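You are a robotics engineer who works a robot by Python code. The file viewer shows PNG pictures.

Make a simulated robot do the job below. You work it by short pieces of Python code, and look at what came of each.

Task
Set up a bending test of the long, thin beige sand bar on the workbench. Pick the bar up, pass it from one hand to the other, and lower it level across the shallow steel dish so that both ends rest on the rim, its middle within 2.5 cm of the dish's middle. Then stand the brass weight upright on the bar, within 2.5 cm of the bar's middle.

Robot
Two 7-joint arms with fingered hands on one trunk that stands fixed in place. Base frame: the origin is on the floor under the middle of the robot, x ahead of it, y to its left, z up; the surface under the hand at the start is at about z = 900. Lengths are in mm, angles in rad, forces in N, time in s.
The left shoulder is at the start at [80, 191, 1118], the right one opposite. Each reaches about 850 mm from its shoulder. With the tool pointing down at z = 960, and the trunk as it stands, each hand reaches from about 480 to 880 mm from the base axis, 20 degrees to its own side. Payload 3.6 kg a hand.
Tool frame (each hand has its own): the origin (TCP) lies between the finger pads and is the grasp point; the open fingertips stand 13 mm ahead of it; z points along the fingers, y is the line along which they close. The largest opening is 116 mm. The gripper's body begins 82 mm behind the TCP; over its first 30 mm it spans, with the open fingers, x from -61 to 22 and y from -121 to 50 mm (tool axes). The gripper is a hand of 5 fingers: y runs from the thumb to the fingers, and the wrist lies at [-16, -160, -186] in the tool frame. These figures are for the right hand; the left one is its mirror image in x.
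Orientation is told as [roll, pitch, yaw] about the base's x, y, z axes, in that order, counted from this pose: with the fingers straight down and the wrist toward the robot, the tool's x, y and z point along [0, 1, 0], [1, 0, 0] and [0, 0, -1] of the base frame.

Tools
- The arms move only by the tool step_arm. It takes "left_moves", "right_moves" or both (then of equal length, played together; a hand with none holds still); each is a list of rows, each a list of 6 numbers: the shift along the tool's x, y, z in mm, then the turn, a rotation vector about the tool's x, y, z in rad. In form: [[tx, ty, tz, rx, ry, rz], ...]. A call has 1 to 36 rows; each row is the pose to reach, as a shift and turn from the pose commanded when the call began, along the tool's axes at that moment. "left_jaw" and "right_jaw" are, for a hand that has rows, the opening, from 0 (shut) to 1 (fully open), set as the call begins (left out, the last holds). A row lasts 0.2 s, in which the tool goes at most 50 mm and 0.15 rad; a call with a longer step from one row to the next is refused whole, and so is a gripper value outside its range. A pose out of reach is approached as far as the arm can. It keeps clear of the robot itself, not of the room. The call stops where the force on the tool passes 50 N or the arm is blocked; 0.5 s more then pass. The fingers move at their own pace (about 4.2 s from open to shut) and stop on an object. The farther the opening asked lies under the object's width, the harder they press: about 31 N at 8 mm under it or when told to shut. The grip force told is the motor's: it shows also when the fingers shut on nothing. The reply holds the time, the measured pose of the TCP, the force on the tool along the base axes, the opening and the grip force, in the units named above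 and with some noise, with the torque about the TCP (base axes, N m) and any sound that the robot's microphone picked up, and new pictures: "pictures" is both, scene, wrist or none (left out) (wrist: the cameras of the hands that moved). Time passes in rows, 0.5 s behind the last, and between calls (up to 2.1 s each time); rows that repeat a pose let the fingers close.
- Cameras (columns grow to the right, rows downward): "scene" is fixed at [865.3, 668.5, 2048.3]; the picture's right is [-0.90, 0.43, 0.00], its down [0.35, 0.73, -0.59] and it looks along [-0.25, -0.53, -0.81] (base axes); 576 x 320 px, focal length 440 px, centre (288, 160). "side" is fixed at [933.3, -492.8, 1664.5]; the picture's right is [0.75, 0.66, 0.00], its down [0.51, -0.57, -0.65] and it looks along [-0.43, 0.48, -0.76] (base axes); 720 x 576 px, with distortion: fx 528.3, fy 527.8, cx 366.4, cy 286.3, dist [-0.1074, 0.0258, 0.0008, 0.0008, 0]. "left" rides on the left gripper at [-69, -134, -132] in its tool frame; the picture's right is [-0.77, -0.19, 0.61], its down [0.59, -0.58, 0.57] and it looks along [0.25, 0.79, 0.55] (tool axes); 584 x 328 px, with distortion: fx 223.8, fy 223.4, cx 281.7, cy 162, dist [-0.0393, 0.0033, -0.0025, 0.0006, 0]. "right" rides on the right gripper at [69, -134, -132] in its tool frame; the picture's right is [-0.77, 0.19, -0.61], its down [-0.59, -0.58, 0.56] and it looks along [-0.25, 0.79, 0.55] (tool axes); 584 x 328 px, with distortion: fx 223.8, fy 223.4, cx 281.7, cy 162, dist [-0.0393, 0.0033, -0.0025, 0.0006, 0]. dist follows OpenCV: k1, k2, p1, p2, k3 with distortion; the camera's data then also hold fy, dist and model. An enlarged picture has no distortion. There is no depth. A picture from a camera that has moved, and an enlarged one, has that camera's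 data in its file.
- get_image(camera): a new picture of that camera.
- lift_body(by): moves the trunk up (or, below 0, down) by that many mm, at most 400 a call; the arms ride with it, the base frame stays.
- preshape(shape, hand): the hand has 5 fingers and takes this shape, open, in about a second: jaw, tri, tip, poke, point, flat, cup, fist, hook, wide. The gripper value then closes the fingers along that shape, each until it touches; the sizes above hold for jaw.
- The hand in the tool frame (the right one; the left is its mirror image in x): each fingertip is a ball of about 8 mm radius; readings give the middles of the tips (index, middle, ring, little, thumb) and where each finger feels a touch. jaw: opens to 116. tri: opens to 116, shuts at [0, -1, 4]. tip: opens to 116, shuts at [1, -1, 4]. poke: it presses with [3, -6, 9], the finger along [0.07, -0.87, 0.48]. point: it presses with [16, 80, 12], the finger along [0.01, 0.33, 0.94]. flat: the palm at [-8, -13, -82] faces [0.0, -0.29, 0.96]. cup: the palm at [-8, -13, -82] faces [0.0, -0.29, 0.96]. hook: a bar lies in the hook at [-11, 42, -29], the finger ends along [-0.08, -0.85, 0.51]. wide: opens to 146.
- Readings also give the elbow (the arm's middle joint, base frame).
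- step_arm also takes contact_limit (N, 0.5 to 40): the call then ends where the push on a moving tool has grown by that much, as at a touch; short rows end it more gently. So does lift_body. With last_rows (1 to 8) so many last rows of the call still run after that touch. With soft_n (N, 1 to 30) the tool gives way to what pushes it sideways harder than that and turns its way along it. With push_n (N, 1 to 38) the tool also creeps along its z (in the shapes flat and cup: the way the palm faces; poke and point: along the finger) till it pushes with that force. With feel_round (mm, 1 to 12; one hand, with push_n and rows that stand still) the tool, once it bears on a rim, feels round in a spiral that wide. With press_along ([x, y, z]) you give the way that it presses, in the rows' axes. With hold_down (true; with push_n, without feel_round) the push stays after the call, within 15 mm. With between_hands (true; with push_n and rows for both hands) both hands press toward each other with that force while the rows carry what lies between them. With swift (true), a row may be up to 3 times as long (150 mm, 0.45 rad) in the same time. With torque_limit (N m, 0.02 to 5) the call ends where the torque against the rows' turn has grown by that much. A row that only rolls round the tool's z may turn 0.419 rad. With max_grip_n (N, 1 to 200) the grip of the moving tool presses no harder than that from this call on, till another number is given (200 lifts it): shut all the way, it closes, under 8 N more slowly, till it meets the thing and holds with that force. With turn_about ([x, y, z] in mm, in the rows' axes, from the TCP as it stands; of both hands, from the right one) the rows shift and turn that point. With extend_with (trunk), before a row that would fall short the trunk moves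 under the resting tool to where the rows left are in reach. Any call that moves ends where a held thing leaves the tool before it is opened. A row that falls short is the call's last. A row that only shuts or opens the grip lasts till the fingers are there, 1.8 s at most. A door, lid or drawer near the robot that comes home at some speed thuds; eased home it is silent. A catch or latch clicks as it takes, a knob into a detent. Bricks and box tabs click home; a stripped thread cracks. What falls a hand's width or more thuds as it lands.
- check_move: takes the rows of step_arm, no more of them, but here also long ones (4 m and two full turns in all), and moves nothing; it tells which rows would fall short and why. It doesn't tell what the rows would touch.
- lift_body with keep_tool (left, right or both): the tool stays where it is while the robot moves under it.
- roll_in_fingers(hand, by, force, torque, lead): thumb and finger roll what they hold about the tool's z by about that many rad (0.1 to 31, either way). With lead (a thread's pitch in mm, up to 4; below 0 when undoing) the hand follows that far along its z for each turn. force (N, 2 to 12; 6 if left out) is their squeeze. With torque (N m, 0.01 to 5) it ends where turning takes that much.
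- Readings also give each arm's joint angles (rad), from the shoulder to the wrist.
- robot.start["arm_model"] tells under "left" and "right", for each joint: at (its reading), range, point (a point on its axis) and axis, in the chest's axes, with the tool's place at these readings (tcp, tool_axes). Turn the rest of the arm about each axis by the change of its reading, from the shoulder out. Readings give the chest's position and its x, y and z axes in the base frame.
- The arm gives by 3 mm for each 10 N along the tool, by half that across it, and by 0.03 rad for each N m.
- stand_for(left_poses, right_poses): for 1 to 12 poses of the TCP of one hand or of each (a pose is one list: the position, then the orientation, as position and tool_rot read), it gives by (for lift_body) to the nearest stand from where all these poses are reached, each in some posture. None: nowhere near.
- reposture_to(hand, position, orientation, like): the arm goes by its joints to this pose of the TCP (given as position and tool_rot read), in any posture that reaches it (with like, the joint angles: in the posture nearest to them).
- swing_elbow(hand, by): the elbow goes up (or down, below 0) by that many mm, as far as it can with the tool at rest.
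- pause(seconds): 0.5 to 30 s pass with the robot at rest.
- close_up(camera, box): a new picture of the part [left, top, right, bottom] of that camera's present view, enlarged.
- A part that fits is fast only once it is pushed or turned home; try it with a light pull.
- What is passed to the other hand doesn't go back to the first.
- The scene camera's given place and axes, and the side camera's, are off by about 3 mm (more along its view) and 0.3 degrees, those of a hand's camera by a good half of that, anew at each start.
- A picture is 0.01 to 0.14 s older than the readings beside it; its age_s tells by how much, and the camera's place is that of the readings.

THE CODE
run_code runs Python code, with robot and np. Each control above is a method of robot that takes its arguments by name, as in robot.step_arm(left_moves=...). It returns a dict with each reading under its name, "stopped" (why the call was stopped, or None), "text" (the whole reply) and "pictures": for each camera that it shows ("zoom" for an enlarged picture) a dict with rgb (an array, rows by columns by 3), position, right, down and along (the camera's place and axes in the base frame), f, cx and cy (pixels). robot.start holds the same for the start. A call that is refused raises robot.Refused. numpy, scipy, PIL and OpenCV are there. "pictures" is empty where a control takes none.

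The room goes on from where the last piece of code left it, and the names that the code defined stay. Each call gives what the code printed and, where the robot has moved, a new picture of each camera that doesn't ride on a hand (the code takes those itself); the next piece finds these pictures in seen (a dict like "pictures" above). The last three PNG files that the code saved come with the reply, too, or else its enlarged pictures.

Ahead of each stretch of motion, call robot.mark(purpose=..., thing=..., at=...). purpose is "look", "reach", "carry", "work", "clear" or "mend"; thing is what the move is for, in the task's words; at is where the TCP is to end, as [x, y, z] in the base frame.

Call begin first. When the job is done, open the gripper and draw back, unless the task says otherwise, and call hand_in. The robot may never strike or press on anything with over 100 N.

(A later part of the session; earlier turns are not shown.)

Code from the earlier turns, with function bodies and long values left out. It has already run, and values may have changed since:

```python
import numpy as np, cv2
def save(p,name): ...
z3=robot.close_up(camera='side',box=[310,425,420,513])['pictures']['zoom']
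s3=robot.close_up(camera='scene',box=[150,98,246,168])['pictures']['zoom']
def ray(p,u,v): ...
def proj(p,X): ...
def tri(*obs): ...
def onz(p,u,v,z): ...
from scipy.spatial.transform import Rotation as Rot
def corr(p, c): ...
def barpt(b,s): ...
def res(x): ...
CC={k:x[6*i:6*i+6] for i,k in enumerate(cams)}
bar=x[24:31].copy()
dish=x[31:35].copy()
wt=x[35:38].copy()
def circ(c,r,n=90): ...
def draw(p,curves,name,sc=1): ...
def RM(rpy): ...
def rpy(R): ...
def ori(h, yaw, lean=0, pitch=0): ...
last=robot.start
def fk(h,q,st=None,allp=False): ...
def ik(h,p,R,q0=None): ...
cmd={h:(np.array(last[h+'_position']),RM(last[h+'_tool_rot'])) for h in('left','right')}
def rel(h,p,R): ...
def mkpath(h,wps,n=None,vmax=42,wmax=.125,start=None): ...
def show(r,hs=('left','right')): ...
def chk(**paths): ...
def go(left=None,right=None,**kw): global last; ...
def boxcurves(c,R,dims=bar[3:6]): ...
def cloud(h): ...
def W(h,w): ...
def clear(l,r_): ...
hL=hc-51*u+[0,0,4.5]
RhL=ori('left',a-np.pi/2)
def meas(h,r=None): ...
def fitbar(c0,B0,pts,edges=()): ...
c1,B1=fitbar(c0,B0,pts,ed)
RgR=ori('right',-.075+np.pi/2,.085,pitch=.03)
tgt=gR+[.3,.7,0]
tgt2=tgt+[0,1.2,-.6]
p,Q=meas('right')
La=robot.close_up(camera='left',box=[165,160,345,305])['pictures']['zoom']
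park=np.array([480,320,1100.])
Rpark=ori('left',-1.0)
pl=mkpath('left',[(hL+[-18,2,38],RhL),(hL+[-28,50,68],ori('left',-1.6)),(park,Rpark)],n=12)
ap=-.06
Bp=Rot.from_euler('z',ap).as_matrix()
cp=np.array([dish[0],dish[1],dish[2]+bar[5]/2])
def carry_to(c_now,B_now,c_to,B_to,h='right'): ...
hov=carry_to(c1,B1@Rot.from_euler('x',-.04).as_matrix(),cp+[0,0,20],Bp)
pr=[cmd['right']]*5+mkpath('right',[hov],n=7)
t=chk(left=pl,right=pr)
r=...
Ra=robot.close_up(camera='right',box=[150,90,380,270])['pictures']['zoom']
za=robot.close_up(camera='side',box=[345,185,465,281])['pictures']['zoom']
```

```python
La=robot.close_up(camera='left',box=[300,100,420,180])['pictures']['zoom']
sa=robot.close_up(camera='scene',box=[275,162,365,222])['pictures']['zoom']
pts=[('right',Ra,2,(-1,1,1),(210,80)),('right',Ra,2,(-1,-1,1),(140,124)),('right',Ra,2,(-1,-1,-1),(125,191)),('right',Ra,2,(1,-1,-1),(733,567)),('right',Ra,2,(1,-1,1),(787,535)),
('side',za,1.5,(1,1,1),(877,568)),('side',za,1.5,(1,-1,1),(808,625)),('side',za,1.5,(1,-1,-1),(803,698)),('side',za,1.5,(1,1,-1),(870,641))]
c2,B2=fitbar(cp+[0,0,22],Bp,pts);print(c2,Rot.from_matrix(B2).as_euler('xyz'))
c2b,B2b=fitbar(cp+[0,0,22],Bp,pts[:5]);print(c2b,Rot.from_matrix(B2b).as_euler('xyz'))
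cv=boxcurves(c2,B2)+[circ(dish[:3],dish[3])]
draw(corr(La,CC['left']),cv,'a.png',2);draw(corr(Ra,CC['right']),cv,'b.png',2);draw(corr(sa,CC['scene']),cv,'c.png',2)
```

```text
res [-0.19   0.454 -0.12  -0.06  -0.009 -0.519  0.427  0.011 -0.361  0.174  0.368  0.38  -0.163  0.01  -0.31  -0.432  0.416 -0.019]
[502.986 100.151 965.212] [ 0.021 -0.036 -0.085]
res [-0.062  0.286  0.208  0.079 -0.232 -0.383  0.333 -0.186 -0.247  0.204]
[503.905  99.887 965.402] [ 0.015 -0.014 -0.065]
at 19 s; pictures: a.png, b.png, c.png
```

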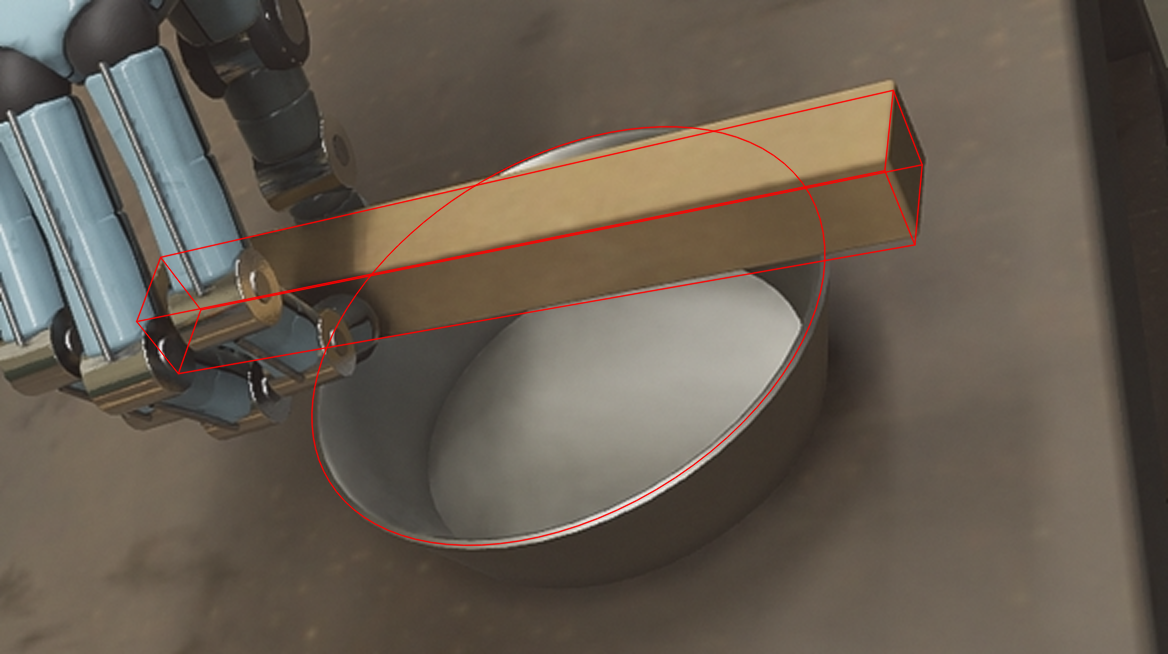

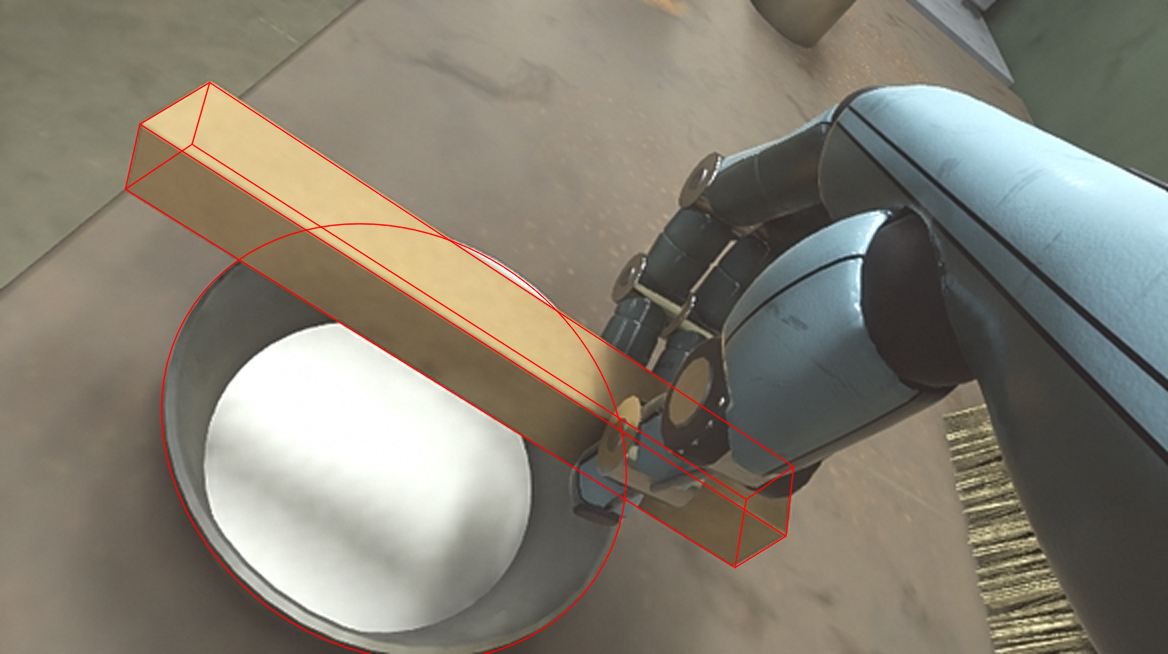

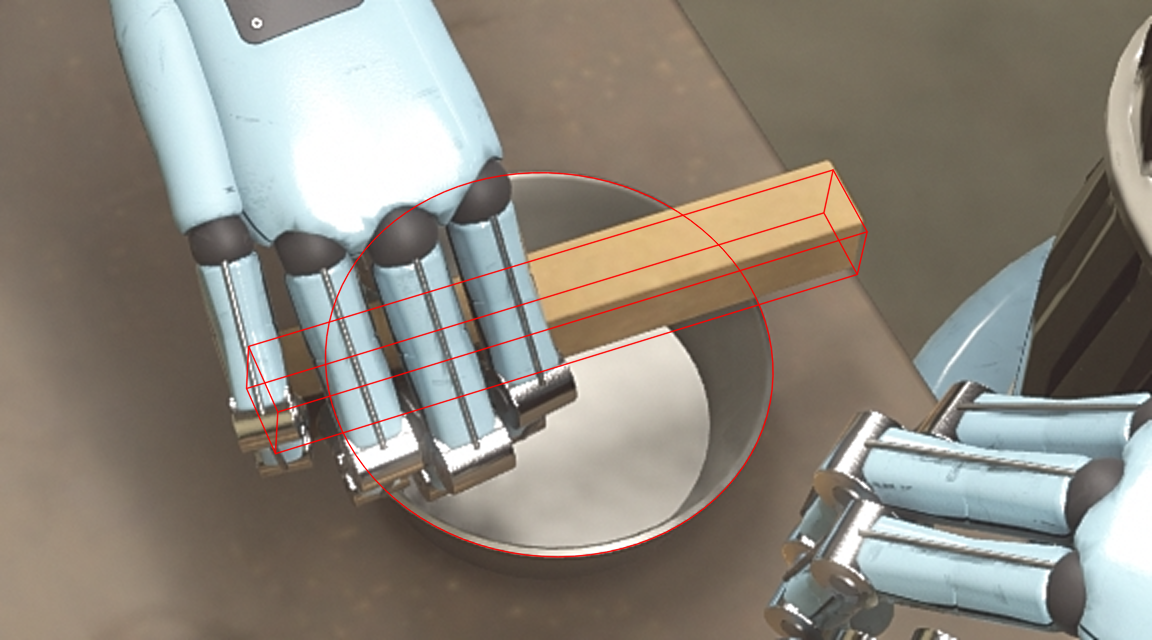

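```python
pts2=pts+[('left',La,2,(-1,-1,1),(892,79)),('left',La,2,(-1,1,1),(886,163)),('left',La,2,(-1,1,-1),(918,236)),('left',La,2,(-1,-1,-1),(926,160)),
('scene',sa,2,(-1,-1,1),(829,159)),('scene',sa,2,(-1,1,1),(865,222)),('scene',sa,2,(-1,1,-1),(856,266))]
c2,B2=fitbar(cp+[0,0,22],Bp,pts2);print(c2,Rot.from_matrix(B2).as_euler('xyz'))
p,Q=meas('right');print((p+np.array(last['right_fingertips'])@Q.T-c2)@B2)
```

```text
res [-0.937  0.064 -0.894 -0.102 -0.819 -0.598  0.292 -0.11  -0.413  0.298  0.316  0.345 -0.087  0.202 -0.226 -0.416  0.371 -0.228 -0.163  0.378 -0.488
 -0.537 -0.714 -0.164 -1.022 -0.756  0.424  1.191  0.055  0.697  0.059  0.446]
[502.858  99.534 965.715] [ 0.029 -0.029 -0.077]
[[ 32.859  15.632   2.276]
 [ 50.735  17.875   0.642]
 [ 67.579  18.172   4.186]
 [ 86.082  19.5    18.499]
 [ 41.475 -15.253   2.448]]
at 19 s; pictures: none, as the robot has not moved
```

```python
Bp=Rot.from_euler('z',-.077).as_matrix();cp=np.array([502.4,97.5,dish[2]+bar[5]/2])
pf,Rf=carry_to(c2,B2,cp,Bp);print(pf,rpy(Rf))
pr=mkpath('right',[(pf+[0,0,7],Rf)],n=3)+[(pf+[0,0,z],Rf) for z in(4,2,.5,-1,-2.2)]
r=go(right=pr,contact_limit=3)
print(r['text'][:300])
La=robot.close_up(camera='left',box=[300,100,420,180])['pictures']['zoom']
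Ra=robot.close_up(camera='right',box=[150,90,380,270])['pictures']['zoom']
za=robot.close_up(camera='side',box=[355,205,465,293])['pictures']['zoom']
cv=boxcurves(cp,Bp)+[circ(dish[:3],dish[3])]
draw(corr(La,CC['left']),cv,'a.png',2);draw(corr(Ra,CC['right']),[],'b.png',2);draw(corr(za,CC['side']),cv,'c.png',1.5)
```

```text
[545.461  95.897 947.795] [0.077 0.034 1.521]
stopped stopped in row 8 (right hand): the force on the tool changed by as much as was asked; the commanded pose now lies on the row's line, as far along as the tool got clock 20.7 {}
left {'position': [478.3, 319.3, 1100.8], 'tool_rot': [0.003, -0.003, -1.004], 'wrist_force': [-0.1, 0.0, 0.9], 'moment': [0.01, 0.01, -0.03], 'finger_gap': 114.5, 'grip_force': 0.0, 'shape': 'jaw', 'fingertips': [[-9.0, 64.4, 4.6], [10.5, 65.3, 4.6], [26.4, 66.2, -0.2], [43.6, 66.3, -19.9], [0.5, -66.4, 3.8]], 'joint angles': [0.696, 1.367, 0.237, 1.613, 1.969, -1.641, -0.541], 'elbow': [190.7, 485.0, 1093.2]}
   cmd [ 480.  320. 1100.] [ 0.  0. -1.]
right {'position': [544.5, 94.4, 950.8], 'tool_rot': [0.076, 0.033, 1.522], 'wrist_force': [1.3, -0.3, 2.4], 'moment': [0.03, -0.06, 0.01], 'finger_gap': 19.4, 'grip_force': 19.5, 'shape': 'jaw', 'fingertips': [[9.1, 15.5, 4.0], [-10.0, 17.4, 3.5], [-26.8, 16.2, -0.6], [-44.1, 16.5, -16.4], [-0.1, -16.4, 4.5]], 'touch': [[9.1, 11.2, 4.6], [-9.4, 11.4, 5.0], [-27.2, 9.8, -0.5], None, [-0.4, -10.5, 4.8]], 'joint angles': [1.286, 0.506, -0.621, 1.395, 1.587, -1.36, -0.539], 'elbow': [379.4, -254.6, 1032.8]}
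   cmd [544.5  94.4 950.8] [0.076 0.033 1.522]
[46.7, 0.3, 1117.5]
clock: 20.7
left_position: [478.3, 319.3, 1100.8]
left_tool_rot: [0.003, -0.003, -1.004]
left_wrist_force: [-0.1, 0.0, 0.9]
left_moment: [0.01, 0.01, -0.03]
left_finger_gap: 114.5
left_grip_force: 0.0
left_shape: jaw
left_fingertips: [[-9.0, 64.4, 4.6], [10.5, 65.3, 4.6], [26.4, 66.2, -0.2], [43.6,
at 21 s; pictures: scene, side, a.png, b.png, c.png
```

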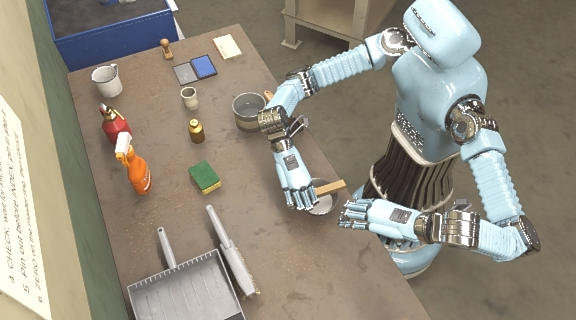

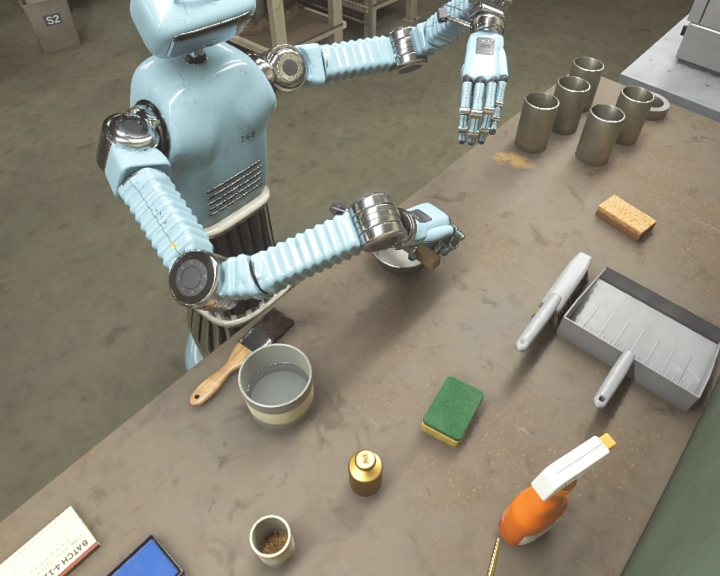

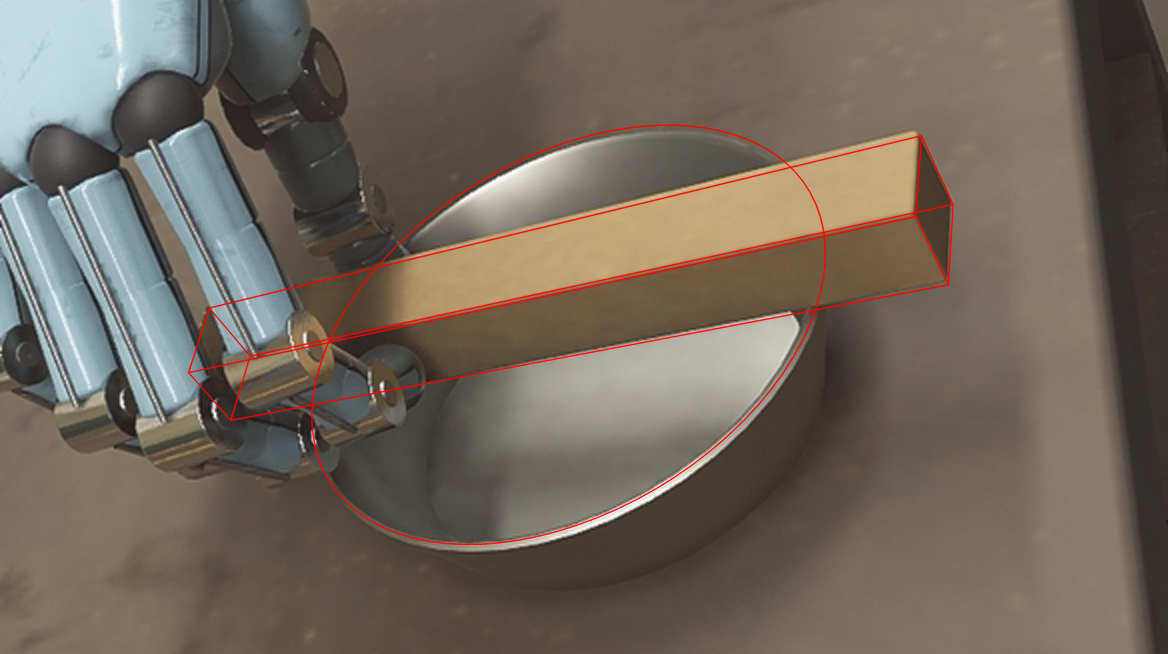

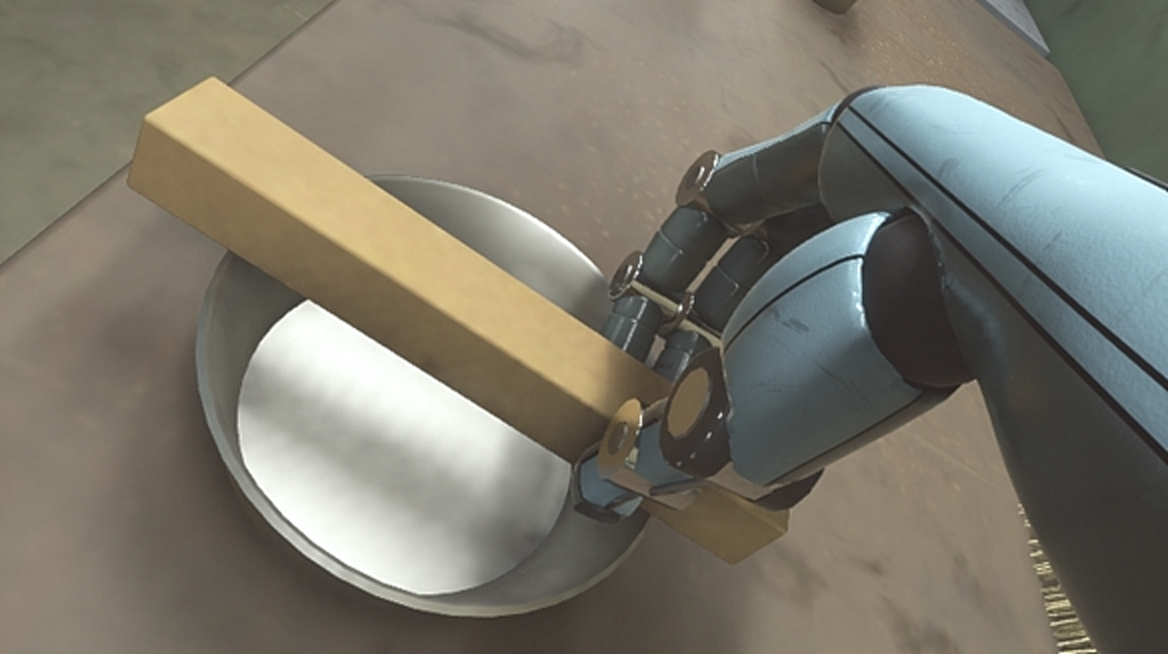

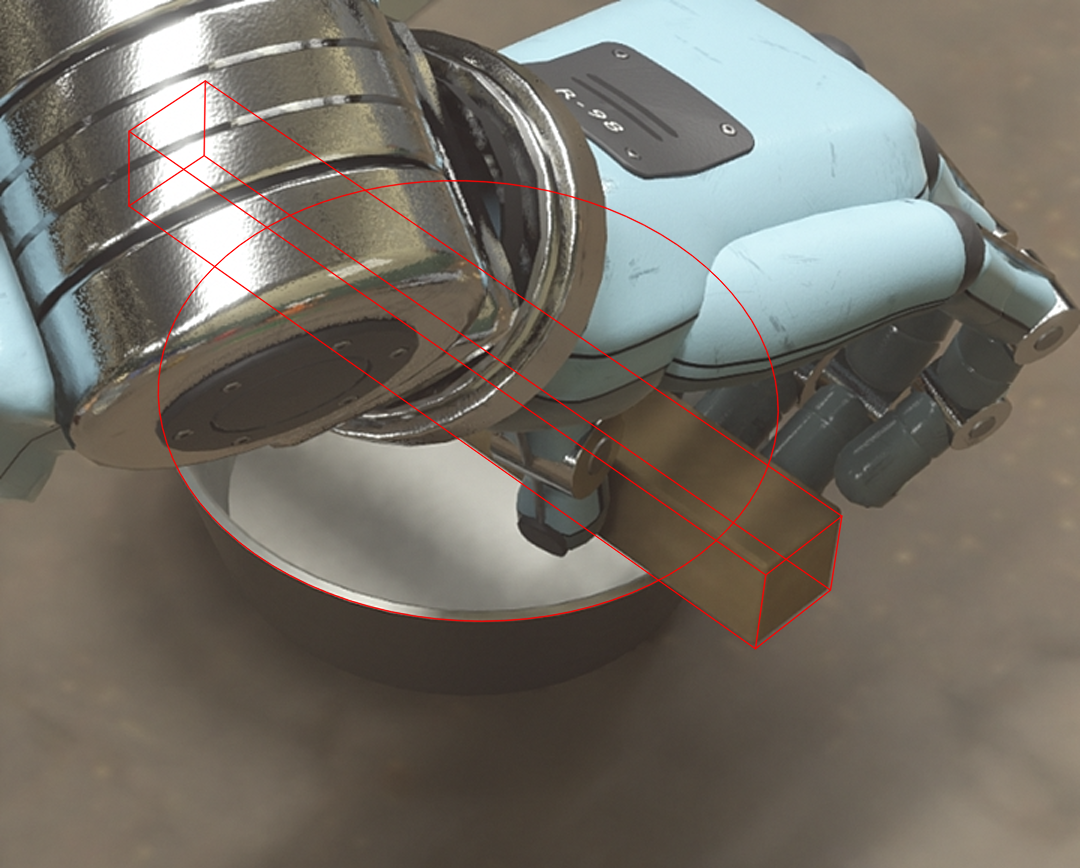

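```python
cmd['right']=(pf+[0,0,-1.6],Rf)
gW=np.array([wt[0],wt[1],949.]);RW=ori('right',.3)
p0=cmd['right'][0]
pr=mkpath('right',[(p0+[0,0,42],Rf),(p0+[25,-30,85],ori('right',1.4,.06)),(gW+[-35,65,95],ori('right',.45)),(gW+[0,0,62],RW)])
print(len(pr))
for w in pr: print(w[0],rpy(w[1]))
t=chk(right=pr);print(t)
if t.startswith('every'):
    robot.mark(purpose='clear',thing='sand bar',at=[float(v) for v in p0+[0,0,42]])
    r=go(right=[cmd['right']],right_jaw=.36)
La=robot.close_up(camera='left',box=[300,100,420,180])['pictures']['zoom']
Ra=robot.close_up(camera='right',box=[150,90,380,270])['pictures']['zoom']
draw(corr(La,CC['left']),cv,'a.png',2);draw(corr(Ra,CC['right']),[],'b.png',2)
```

```text
15
[545.461  95.897 962.361] [0.077 0.034 1.521]
[546.16   95.131 994.586] [0.076 0.032 1.518]
[ 562.514   76.234 1025.514] [0.064 0.006 1.44 ]
[ 583.898   45.123 1033.924] [ 0.054 -0.001  1.323]
[ 602.319   11.99  1037.014] [ 0.044 -0.001  1.203]
[ 619.235  -22.039 1039.256] [0.036 0.    1.083]
[ 635.498  -56.973 1040.933] [0.028 0.001 0.963]
[ 651.666  -92.938 1042.188] [0.02  0.002 0.843]
[ 668.084 -129.799 1043.089] [0.013 0.002 0.724]
[ 684.752 -166.614 1043.666] [0.006 0.002 0.611]
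[ 702.061 -203.133 1043.956] [0.002 0.001 0.505]
[ 720.382 -238.844 1041.279] [-0.001 -0.     0.412]
[ 734.923 -265.861 1026.589] [-0.001 -0.     0.349]
[ 743.725 -281.952 1015.426] [-0.    -0.     0.314]
[ 747.409 -288.66  1011.   ] [0.  0.  0.3]
every row is in reach
right fingertips at the last pose, as now bent (base frame): [[759.0, -276.0, 1011.0], [766.0, -294.0, 1011.0], [770.0, -311.0, 1016.0], [775.0, -327.0, 1031.0], [730.0, -295.0, 1010.0]]
stopped None clock 22.0 {}
left {'position': [478.5, 319.1, 1100.9], 'tool_rot': [0.003, -0.003, -1.004], 'wrist_force': [0.0, 0.8, 0.0], 'mean force': [0.08, -0.1, -0.09], 'moment': [0.0, 0.02, 0.01], 'finger_gap': 114.5, 'grip_force': 0.0, 'shape': 'jaw', 'fingertips': [[-9.0, 64.4, 4.6], [10.5, 65.3, 4.6], [26.4, 66.2, -0.2], [43.6, 66.3, -19.9], [0.5, -66.4, 3.8]], 'joint angles': [0.696, 1.367, 0.237, 1.613, 1.969, -1.641, -0.541], 'elbow': [190.7, 485.0, 1093.2]}
   cmd [ 480.  320. 1100.] [ 0.  0. -1.]
right {'position': [544.5, 93.9, 950.3], 'tool_rot': [0.077, 0.034, 1.525], 'wrist_force': [-0.4, -0.5, -0.7], 'mean force': [0.1, 0.16, 0.62], 'moment': [0.0, 0.04, -0.01], 'finger_gap': 43.7, 'grip_force': 0.1, 'shape': 'jaw', 'fingertips': [[8.7, 28.8, 4.8], [-10.0, 29.8, 5.2], [-27.3, 30.2, -0.9], [-44.1, 31.6, -16.9], [-0.3, -30.8, 5.2]], 'joint angles': [1.286, 0.506, -0.623, 1.393, 1.587, -1.361, -0.539], 'elbow': [379.4, -254.6, 1032.8]}
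   cmd [545.461  95.897 946.195] [0.077 0.034 1.521]
[46.8, 0.2, 1117.5]
at 22 s; pictures: scene, side, a.png, b.png
```

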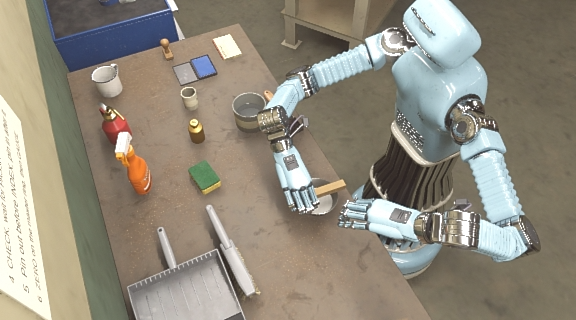

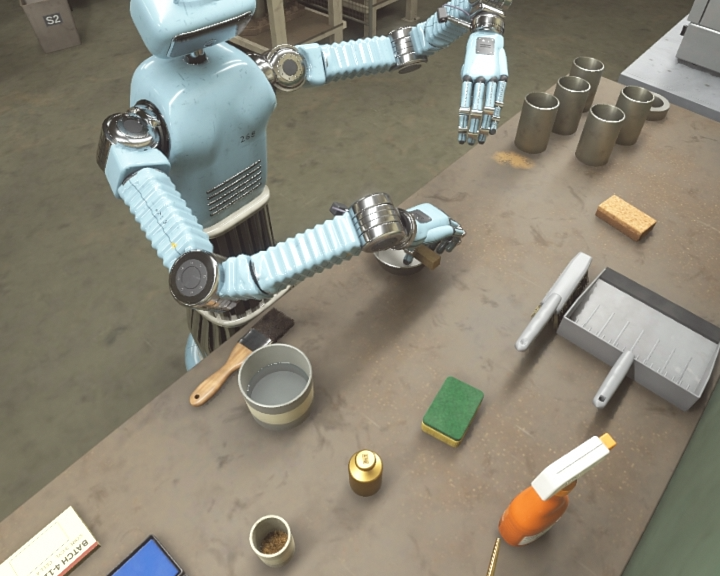

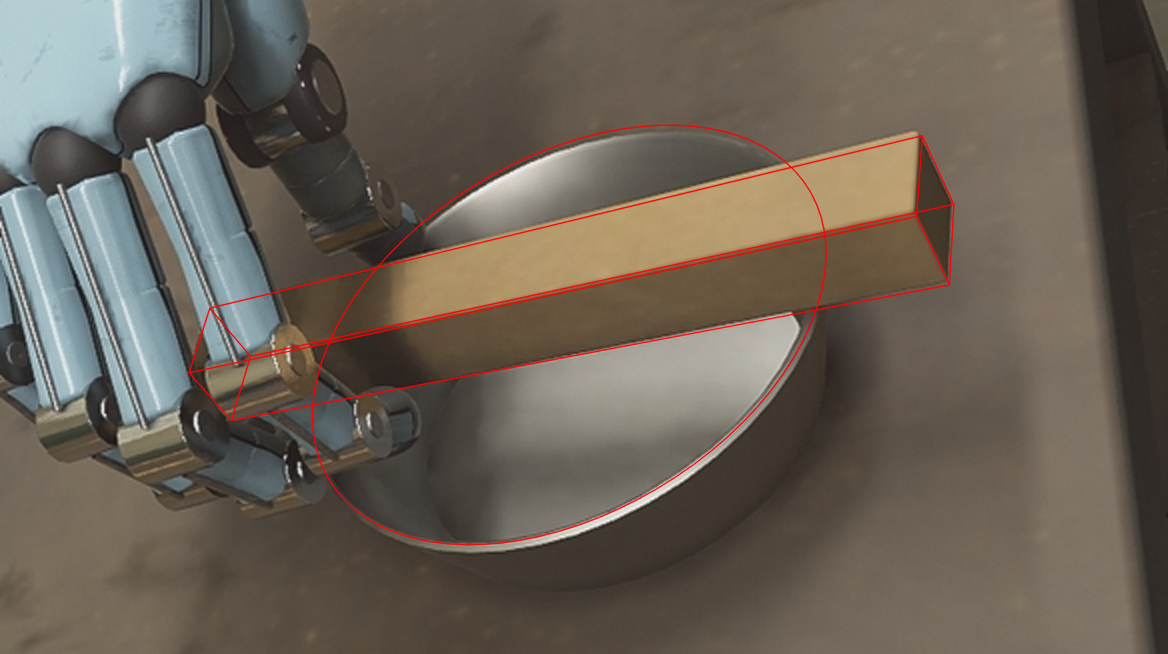

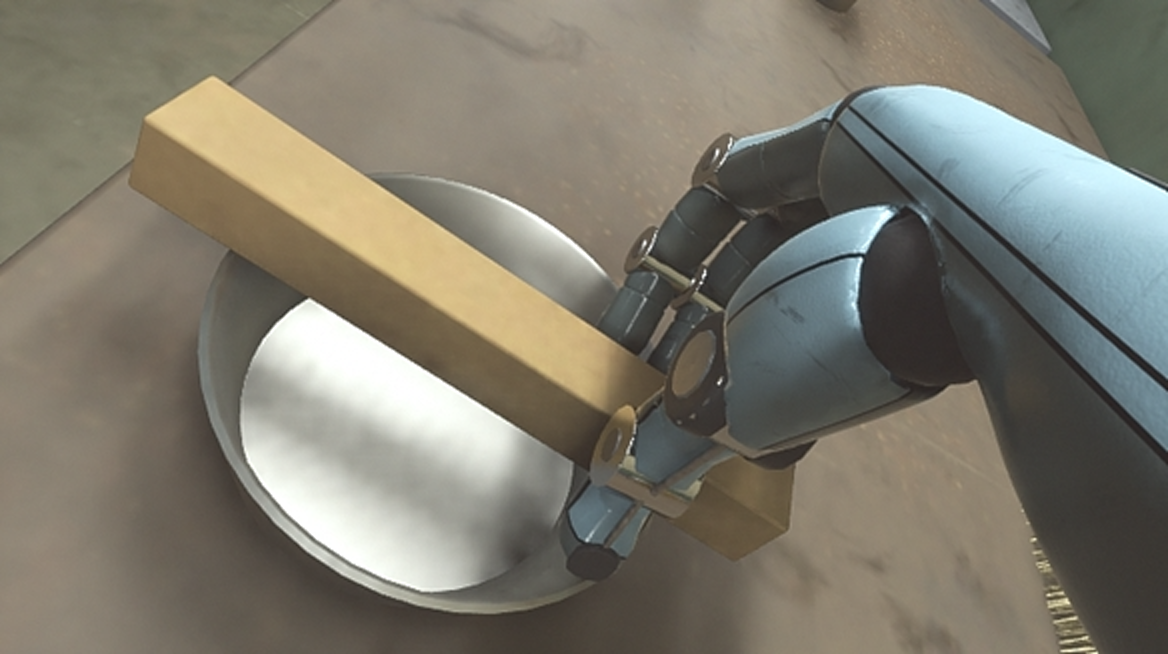

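```python
pr=mkpath('right',[(p0+[0,0,48],Rf),(p0+[25,-30,88],ori('right',1.4,.06)),(gW+[-35,65,95],ori('right',.45)),(gW+[0,0,62],RW)],n=16)
robot.mark(purpose='reach',thing='brass weight',at=[float(v) for v in gW])
r=go(right=pr,right_jaw=.68,pictures='wrist')
Ra=robot.close_up(camera='right',box=[180,140,380,290])['pictures']['zoom']
prof=[(901,23.8),(958.5,23.8),(977,14),(982.3,12)]
cs=[circ([wt[0],wt[1],z],r_) for z,r_ in prof]
draw(corr(Ra,CC['right']),cs,'a.png',2)
za=robot.close_up(camera='side',box=[345,195,465,291])['pictures']['zoom']
sa=robot.close_up(camera='scene',box=[275,162,365,222])['pictures']['zoom']
draw(corr(za,CC['side']),cv,'b.png',1.5);draw(corr(sa,CC['scene']),cv,'c.png',2)
```

```text
stopped None clock 25.7 {}
left {'position': [478.4, 319.0, 1101.0], 'tool_rot': [0.003, -0.003, -1.004], 'wrist_force': [-0.2, 0.0, -1.1], 'moment': [-0.01, -0.01, 0.03], 'finger_gap': 114.5, 'grip_force': 0.1, 'shape': 'jaw', 'fingertips': [[-9.0, 64.4, 4.6], [10.5, 65.3, 4.6], [26.4, 66.2, -0.2], [43.6, 66.3, -19.9], [0.5, -66.4, 3.8]], 'joint angles': [0.695, 1.365, 0.237, 1.613, 1.967, -1.641, -0.543], 'elbow': [190.6, 481.9, 1092.6]}
   cmd [ 480.  320. 1100.] [ 0.  0. -1.]
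right {'position': [743.2, -289.4, 1014.9], 'tool_rot': [0.005, 0.003, 0.302], 'wrist_force': [0.3, -0.1, 0.2], 'moment': [-0.01, 0.01, 0.0], 'finger_gap': 79.8, 'grip_force': 0.1, 'shape': 'jaw', 'fingertips': [[8.9, 47.4, 4.2], [-9.1, 47.0, 5.0], [-28.0, 48.2, 0.6], [-43.5, 50.9, -15.7], [0.0, -48.8, 5.0]], 'joint angles': [1.258, 0.983, -0.456, 1.093, 1.216, -1.168, -0.098], 'elbow': [331.3, -382.2, 1096.2]}
   cmd [ 747.409 -288.66  1011.   ] [0.  0.  0.3]
[46.5, 0.1, 1118.3]
at 26 s; pictures: scene, side, a.png, b.png, c.png
```

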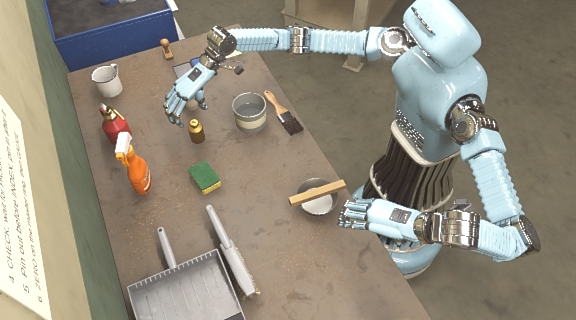

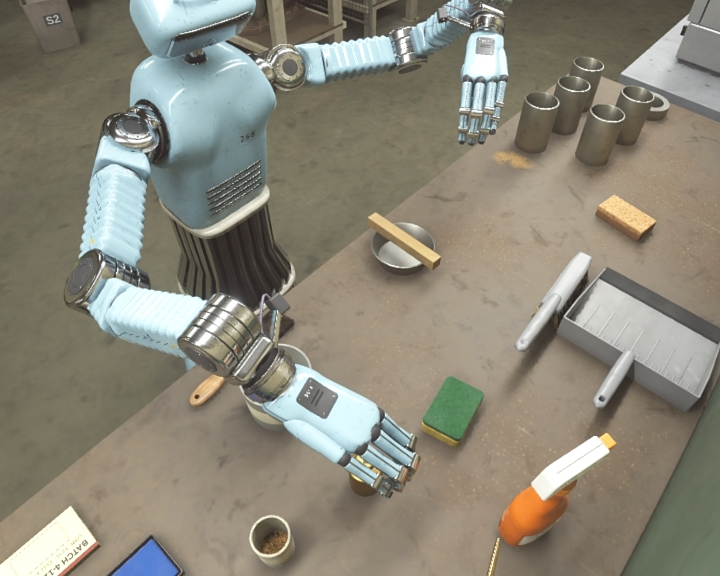

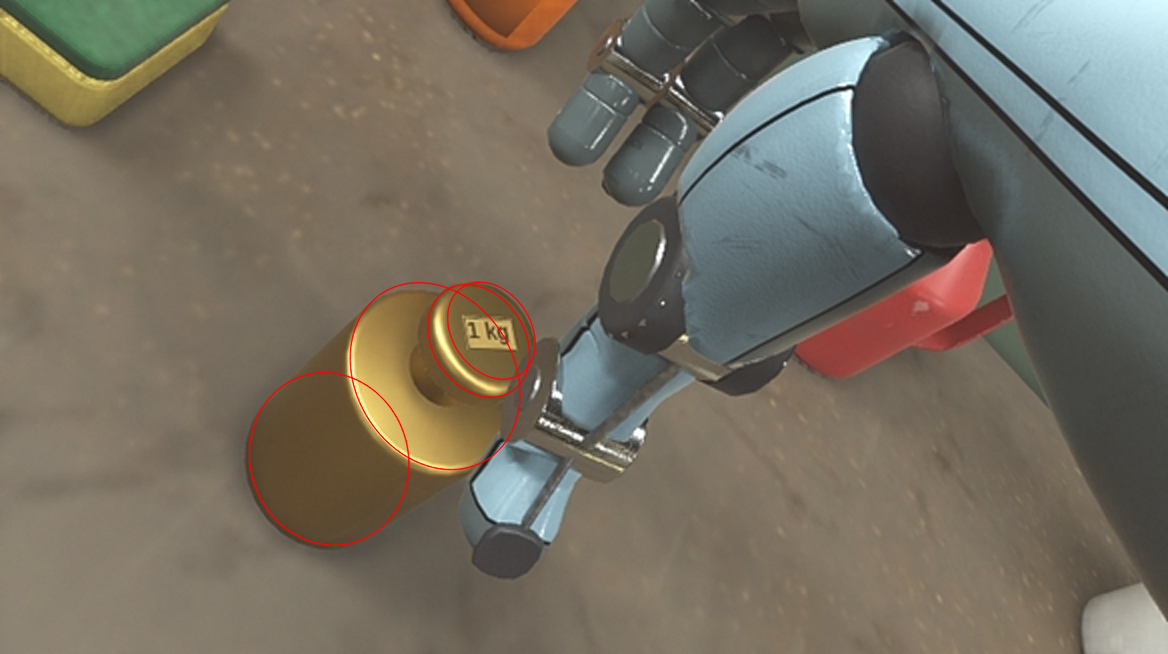

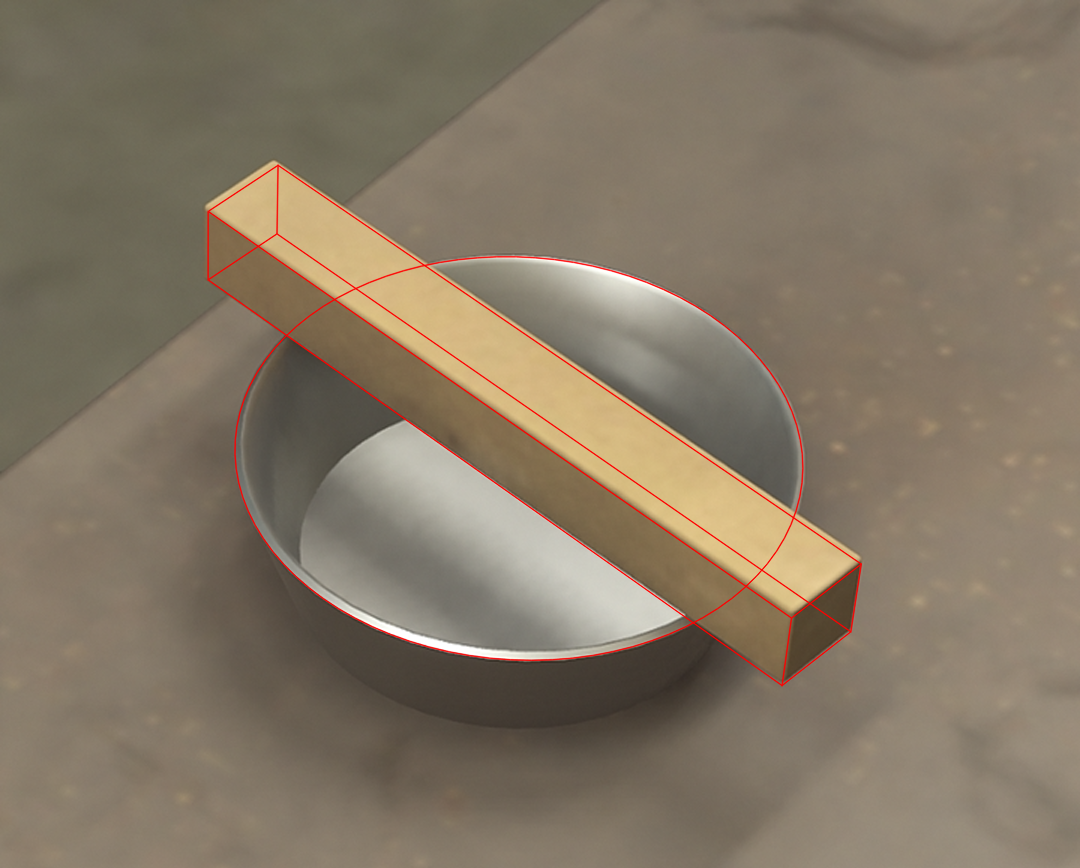

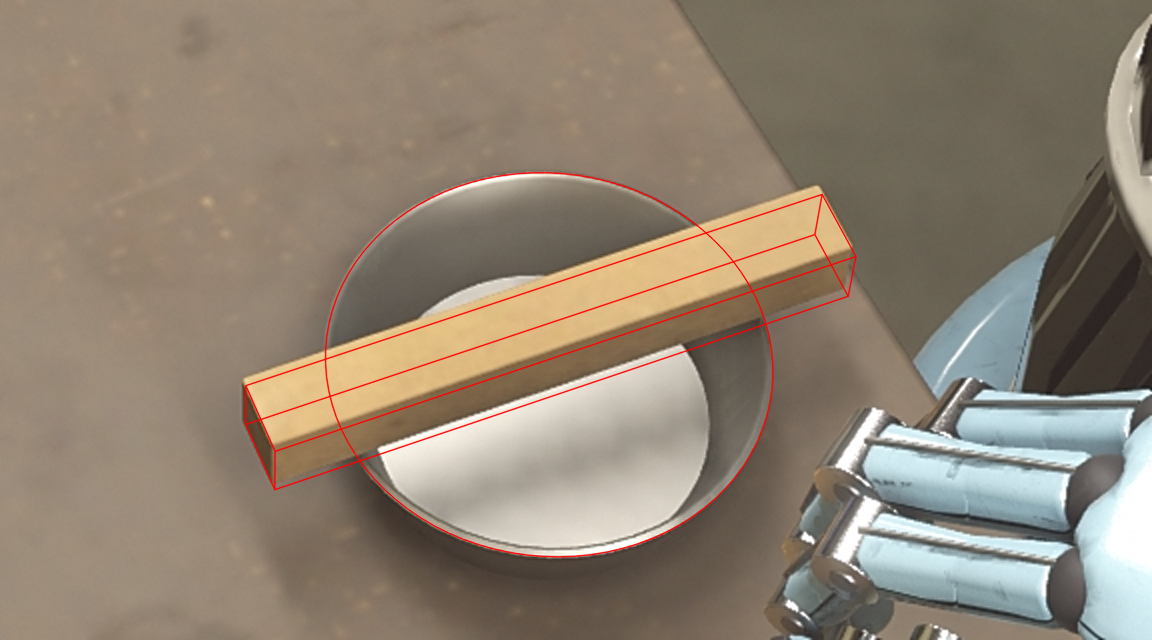

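```python
pts=[('side',za,1.5,(-1,1,1),(274,159)),('side',za,1.5,(-1,-1,1),(205,206)),('side',za,1.5,(-1,-1,-1),(205,277)),('side',za,1.5,(1,1,1),(862,558)),('side',za,1.5,(1,-1,1),(791,613)),('side',za,1.5,(1,-1,-1),(781,683)),
('scene',sa,2,(-1,-1,1),(819,185)),('scene',sa,2,(-1,1,1),(854,248)),('scene',sa,2,(-1,1,-1),(847,289)),('scene',sa,2,(1,-1,1),(243,379)),('scene',sa,2,(1,1,1),(273,444)),('scene',sa,2,(1,1,-1),(274,484))]
c3,B3=fitbar(cp,Bp,pts);print('bar',c3,Rot.from_matrix(B3).as_euler('xyz'))
print(tri((corr(Ra,CC['right']),244.5,166.5),(corr(z3,CC['side']),363,219.5),(corr(s3,CC['scene']),269,111)),onz(corr(Ra,CC['right']),244.5,166.5,982.3))
off=meas('right')[0]-cmd['right'][0]
gW=np.array([746.8,-288.6,949.]);tg=gW-off*[.85,.8,.9]
r=go(right=mkpath('right',[(tg,RW)],n=6),right_jaw=.58)
Ra=robot.close_up(camera='right',box=[190,130,390,280])['pictures']['zoom'];draw(corr(Ra,CC['right']),cs,'a.png',2)
sb=robot.close_up(camera='scene',box=[150,90,246,160])['pictures']['zoom'];draw(corr(sb,CC['scene']),cs,'b.png',2)
```

```text
res [ 0.053  0.169 -0.14   0.201 -0.001 -0.444 -0.356  0.117 -0.097  0.12   0.154 -0.49   0.126  0.334 -0.104 -0.077 -0.183 -0.2    0.076  0.14  -0.041
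  0.174 -0.278 -0.063]
bar [502.567  96.57  947.272] [ 0.011  0.001 -0.074]
(array([ 747.073, -288.848,  981.625]), [0.5, 0.5, 0.4]) [ 745.876 -288.878  982.3  ]
stopped None clock 27.2 {}
left {'position': [478.4, 318.8, 1101.0], 'tool_rot': [0.003, -0.003, -1.004], 'wrist_force': [0.5, 0.4, -0.4], 'moment': [-0.01, -0.01, 0.01], 'finger_gap': 114.5, 'grip_force': 0.1, 'shape': 'jaw', 'fingertips': [[-9.0, 64.4, 4.6], [10.5, 65.3, 4.6], [26.4, 66.2, -0.2], [43.6, 66.3, -19.9], [0.5, -66.4, 3.8]], 'joint angles': [0.695, 1.365, 0.237, 1.613, 1.967, -1.641, -0.543], 'elbow': [190.6, 481.9, 1092.6]}
   cmd [ 480.  320. 1100.] [ 0.  0. -1.]
right {'position': [750.5, -290.6, 949.3], 'tool_rot': [0.003, 0.003, 0.302], 'wrist_force': [0.6, -0.3, 0.4], 'moment': [-0.01, 0.0, 0.06], 'finger_gap': 67.1, 'grip_force': 0.0, 'shape': 'jaw', 'fingertips': [[9.1, 41.3, 5.0], [-10.1, 40.2, 5.9], [-27.4, 42.3, 0.6], [-43.4, 45.3, -15.9], [0.0, -41.5, 4.7]], 'joint angles': [1.147, 0.939, -0.457, 1.096, 1.189, -1.056, -0.117], 'elbow': [325.8, -381.5, 1060.2]}
   cmd [ 750.377 -288.008  945.49 ] [0.  0.  0.3]
[46.5, -0.1, 1118.3]
at 27 s; pictures: scene, side, a.png, b.png
```

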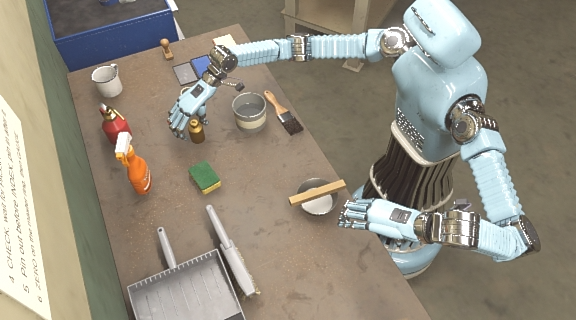

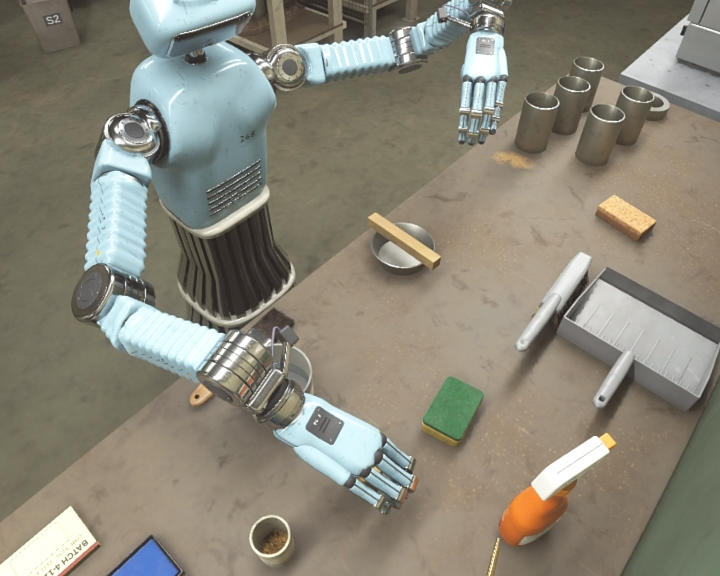

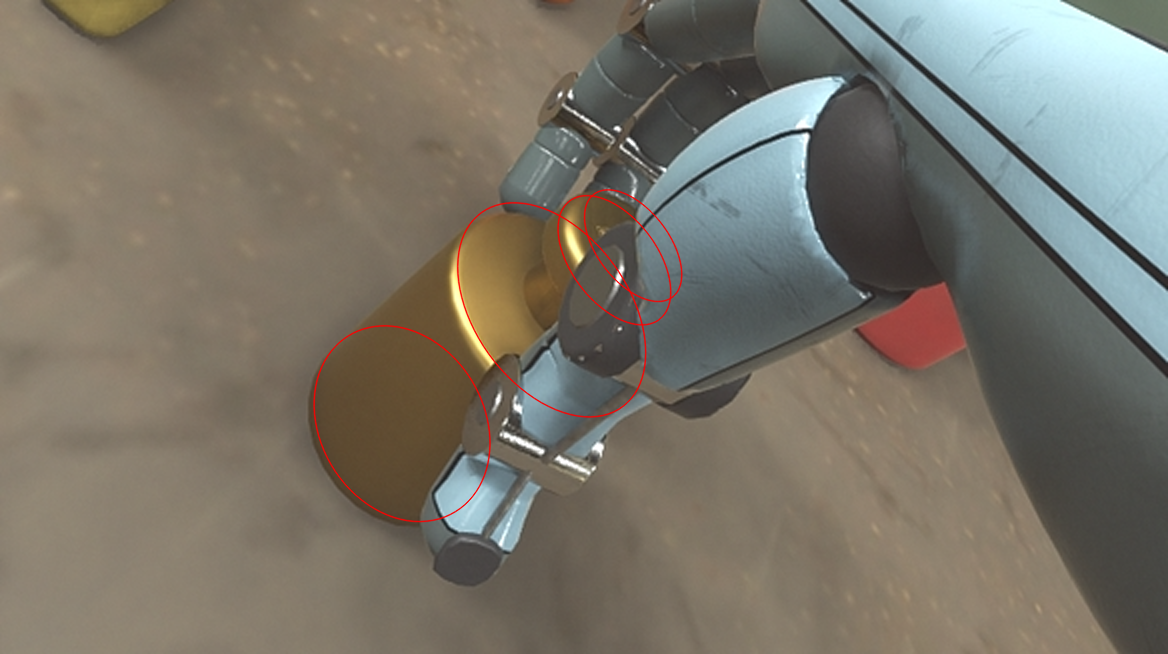

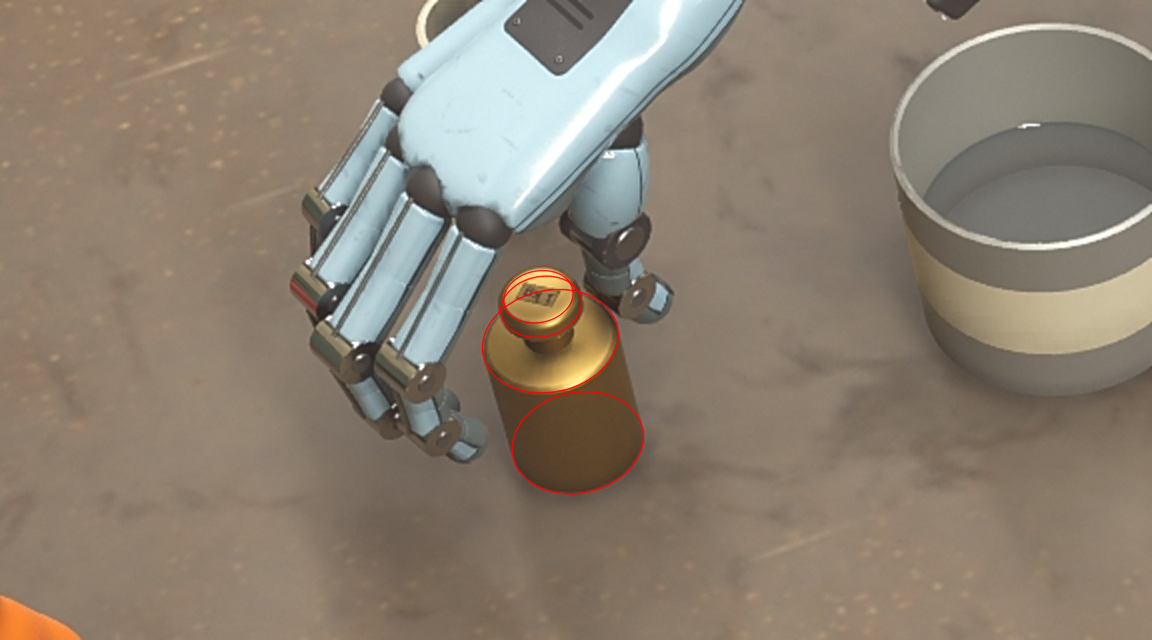

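```python
tg2=tg+[-4,2.3,0]
r=go(right=[(tg2,RW)]*6,right_jaw=.29,max_grip_n=200)
Ra=robot.close_up(camera='right',box=[190,130,390,280])['pictures']['zoom'];draw(corr(Ra,CC['right']),cs,'a.png',2)
sb=robot.close_up(camera='scene',box=[150,90,246,160])['pictures']['zoom'];draw(corr(sb,CC['scene']),cs,'b.png',2)
```

```text
stopped None clock 28.8 {}
left {'position': [478.2, 318.9, 1101.0], 'tool_rot': [0.003, -0.003, -1.004], 'wrist_force': [-0.1, 0.0, -0.5], 'mean force': [0.12, 0.09, 0.04], 'moment': [0.0, -0.04, 0.0], 'finger_gap': 114.5, 'grip_force': 0.0, 'shape': 'jaw', 'fingertips': [[-9.0, 64.4, 4.6], [10.5, 65.3, 4.6], [26.4, 66.2, -0.2], [43.6, 66.3, -19.9], [0.5, -66.4, 3.8]], 'joint angles': [0.695, 1.365, 0.237, 1.613, 1.967, -1.641, -0.543], 'elbow': [190.6, 481.9, 1092.6]}
   cmd [ 480.  320. 1100.] [ 0.  0. -1.]
right {'position': [744.3, -286.3, 949.9], 'tool_rot': [0.003, -0.001, 0.302], 'wrist_force': [-1.7, -0.8, 0.7], 'mean force': [-1.51, -0.01, 0.66], 'moment': [0.02, -0.2, 0.04], 'finger_gap': 42.9, 'grip_force': 30.6, 'shape': 'jaw', 'fingertips': [[9.7, 30.1, 4.8], [-8.8, 31.1, 4.6], [-27.3, 20.7, 0.8], [-43.5, 22.0, -17.0], [0.1, -28.8, 4.8]], 'touch': [[6.4, 25.0, 4.9], [-7.5, 26.3, 4.8], [-22.1, 16.7, -0.1], None, [0.5, -20.3, -8.0]], 'joint angles': [1.129, 0.951, -0.452, 1.138, 1.182, -1.056, -0.091], 'elbow': [318.7, -381.9, 1055.9]}
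   cmd [ 746.377 -285.708  945.49 ] [0.  0.  0.3]
[46.3, -0.0, 1118.3]
at 29 s; pictures: scene, side, a.png, b.png
```

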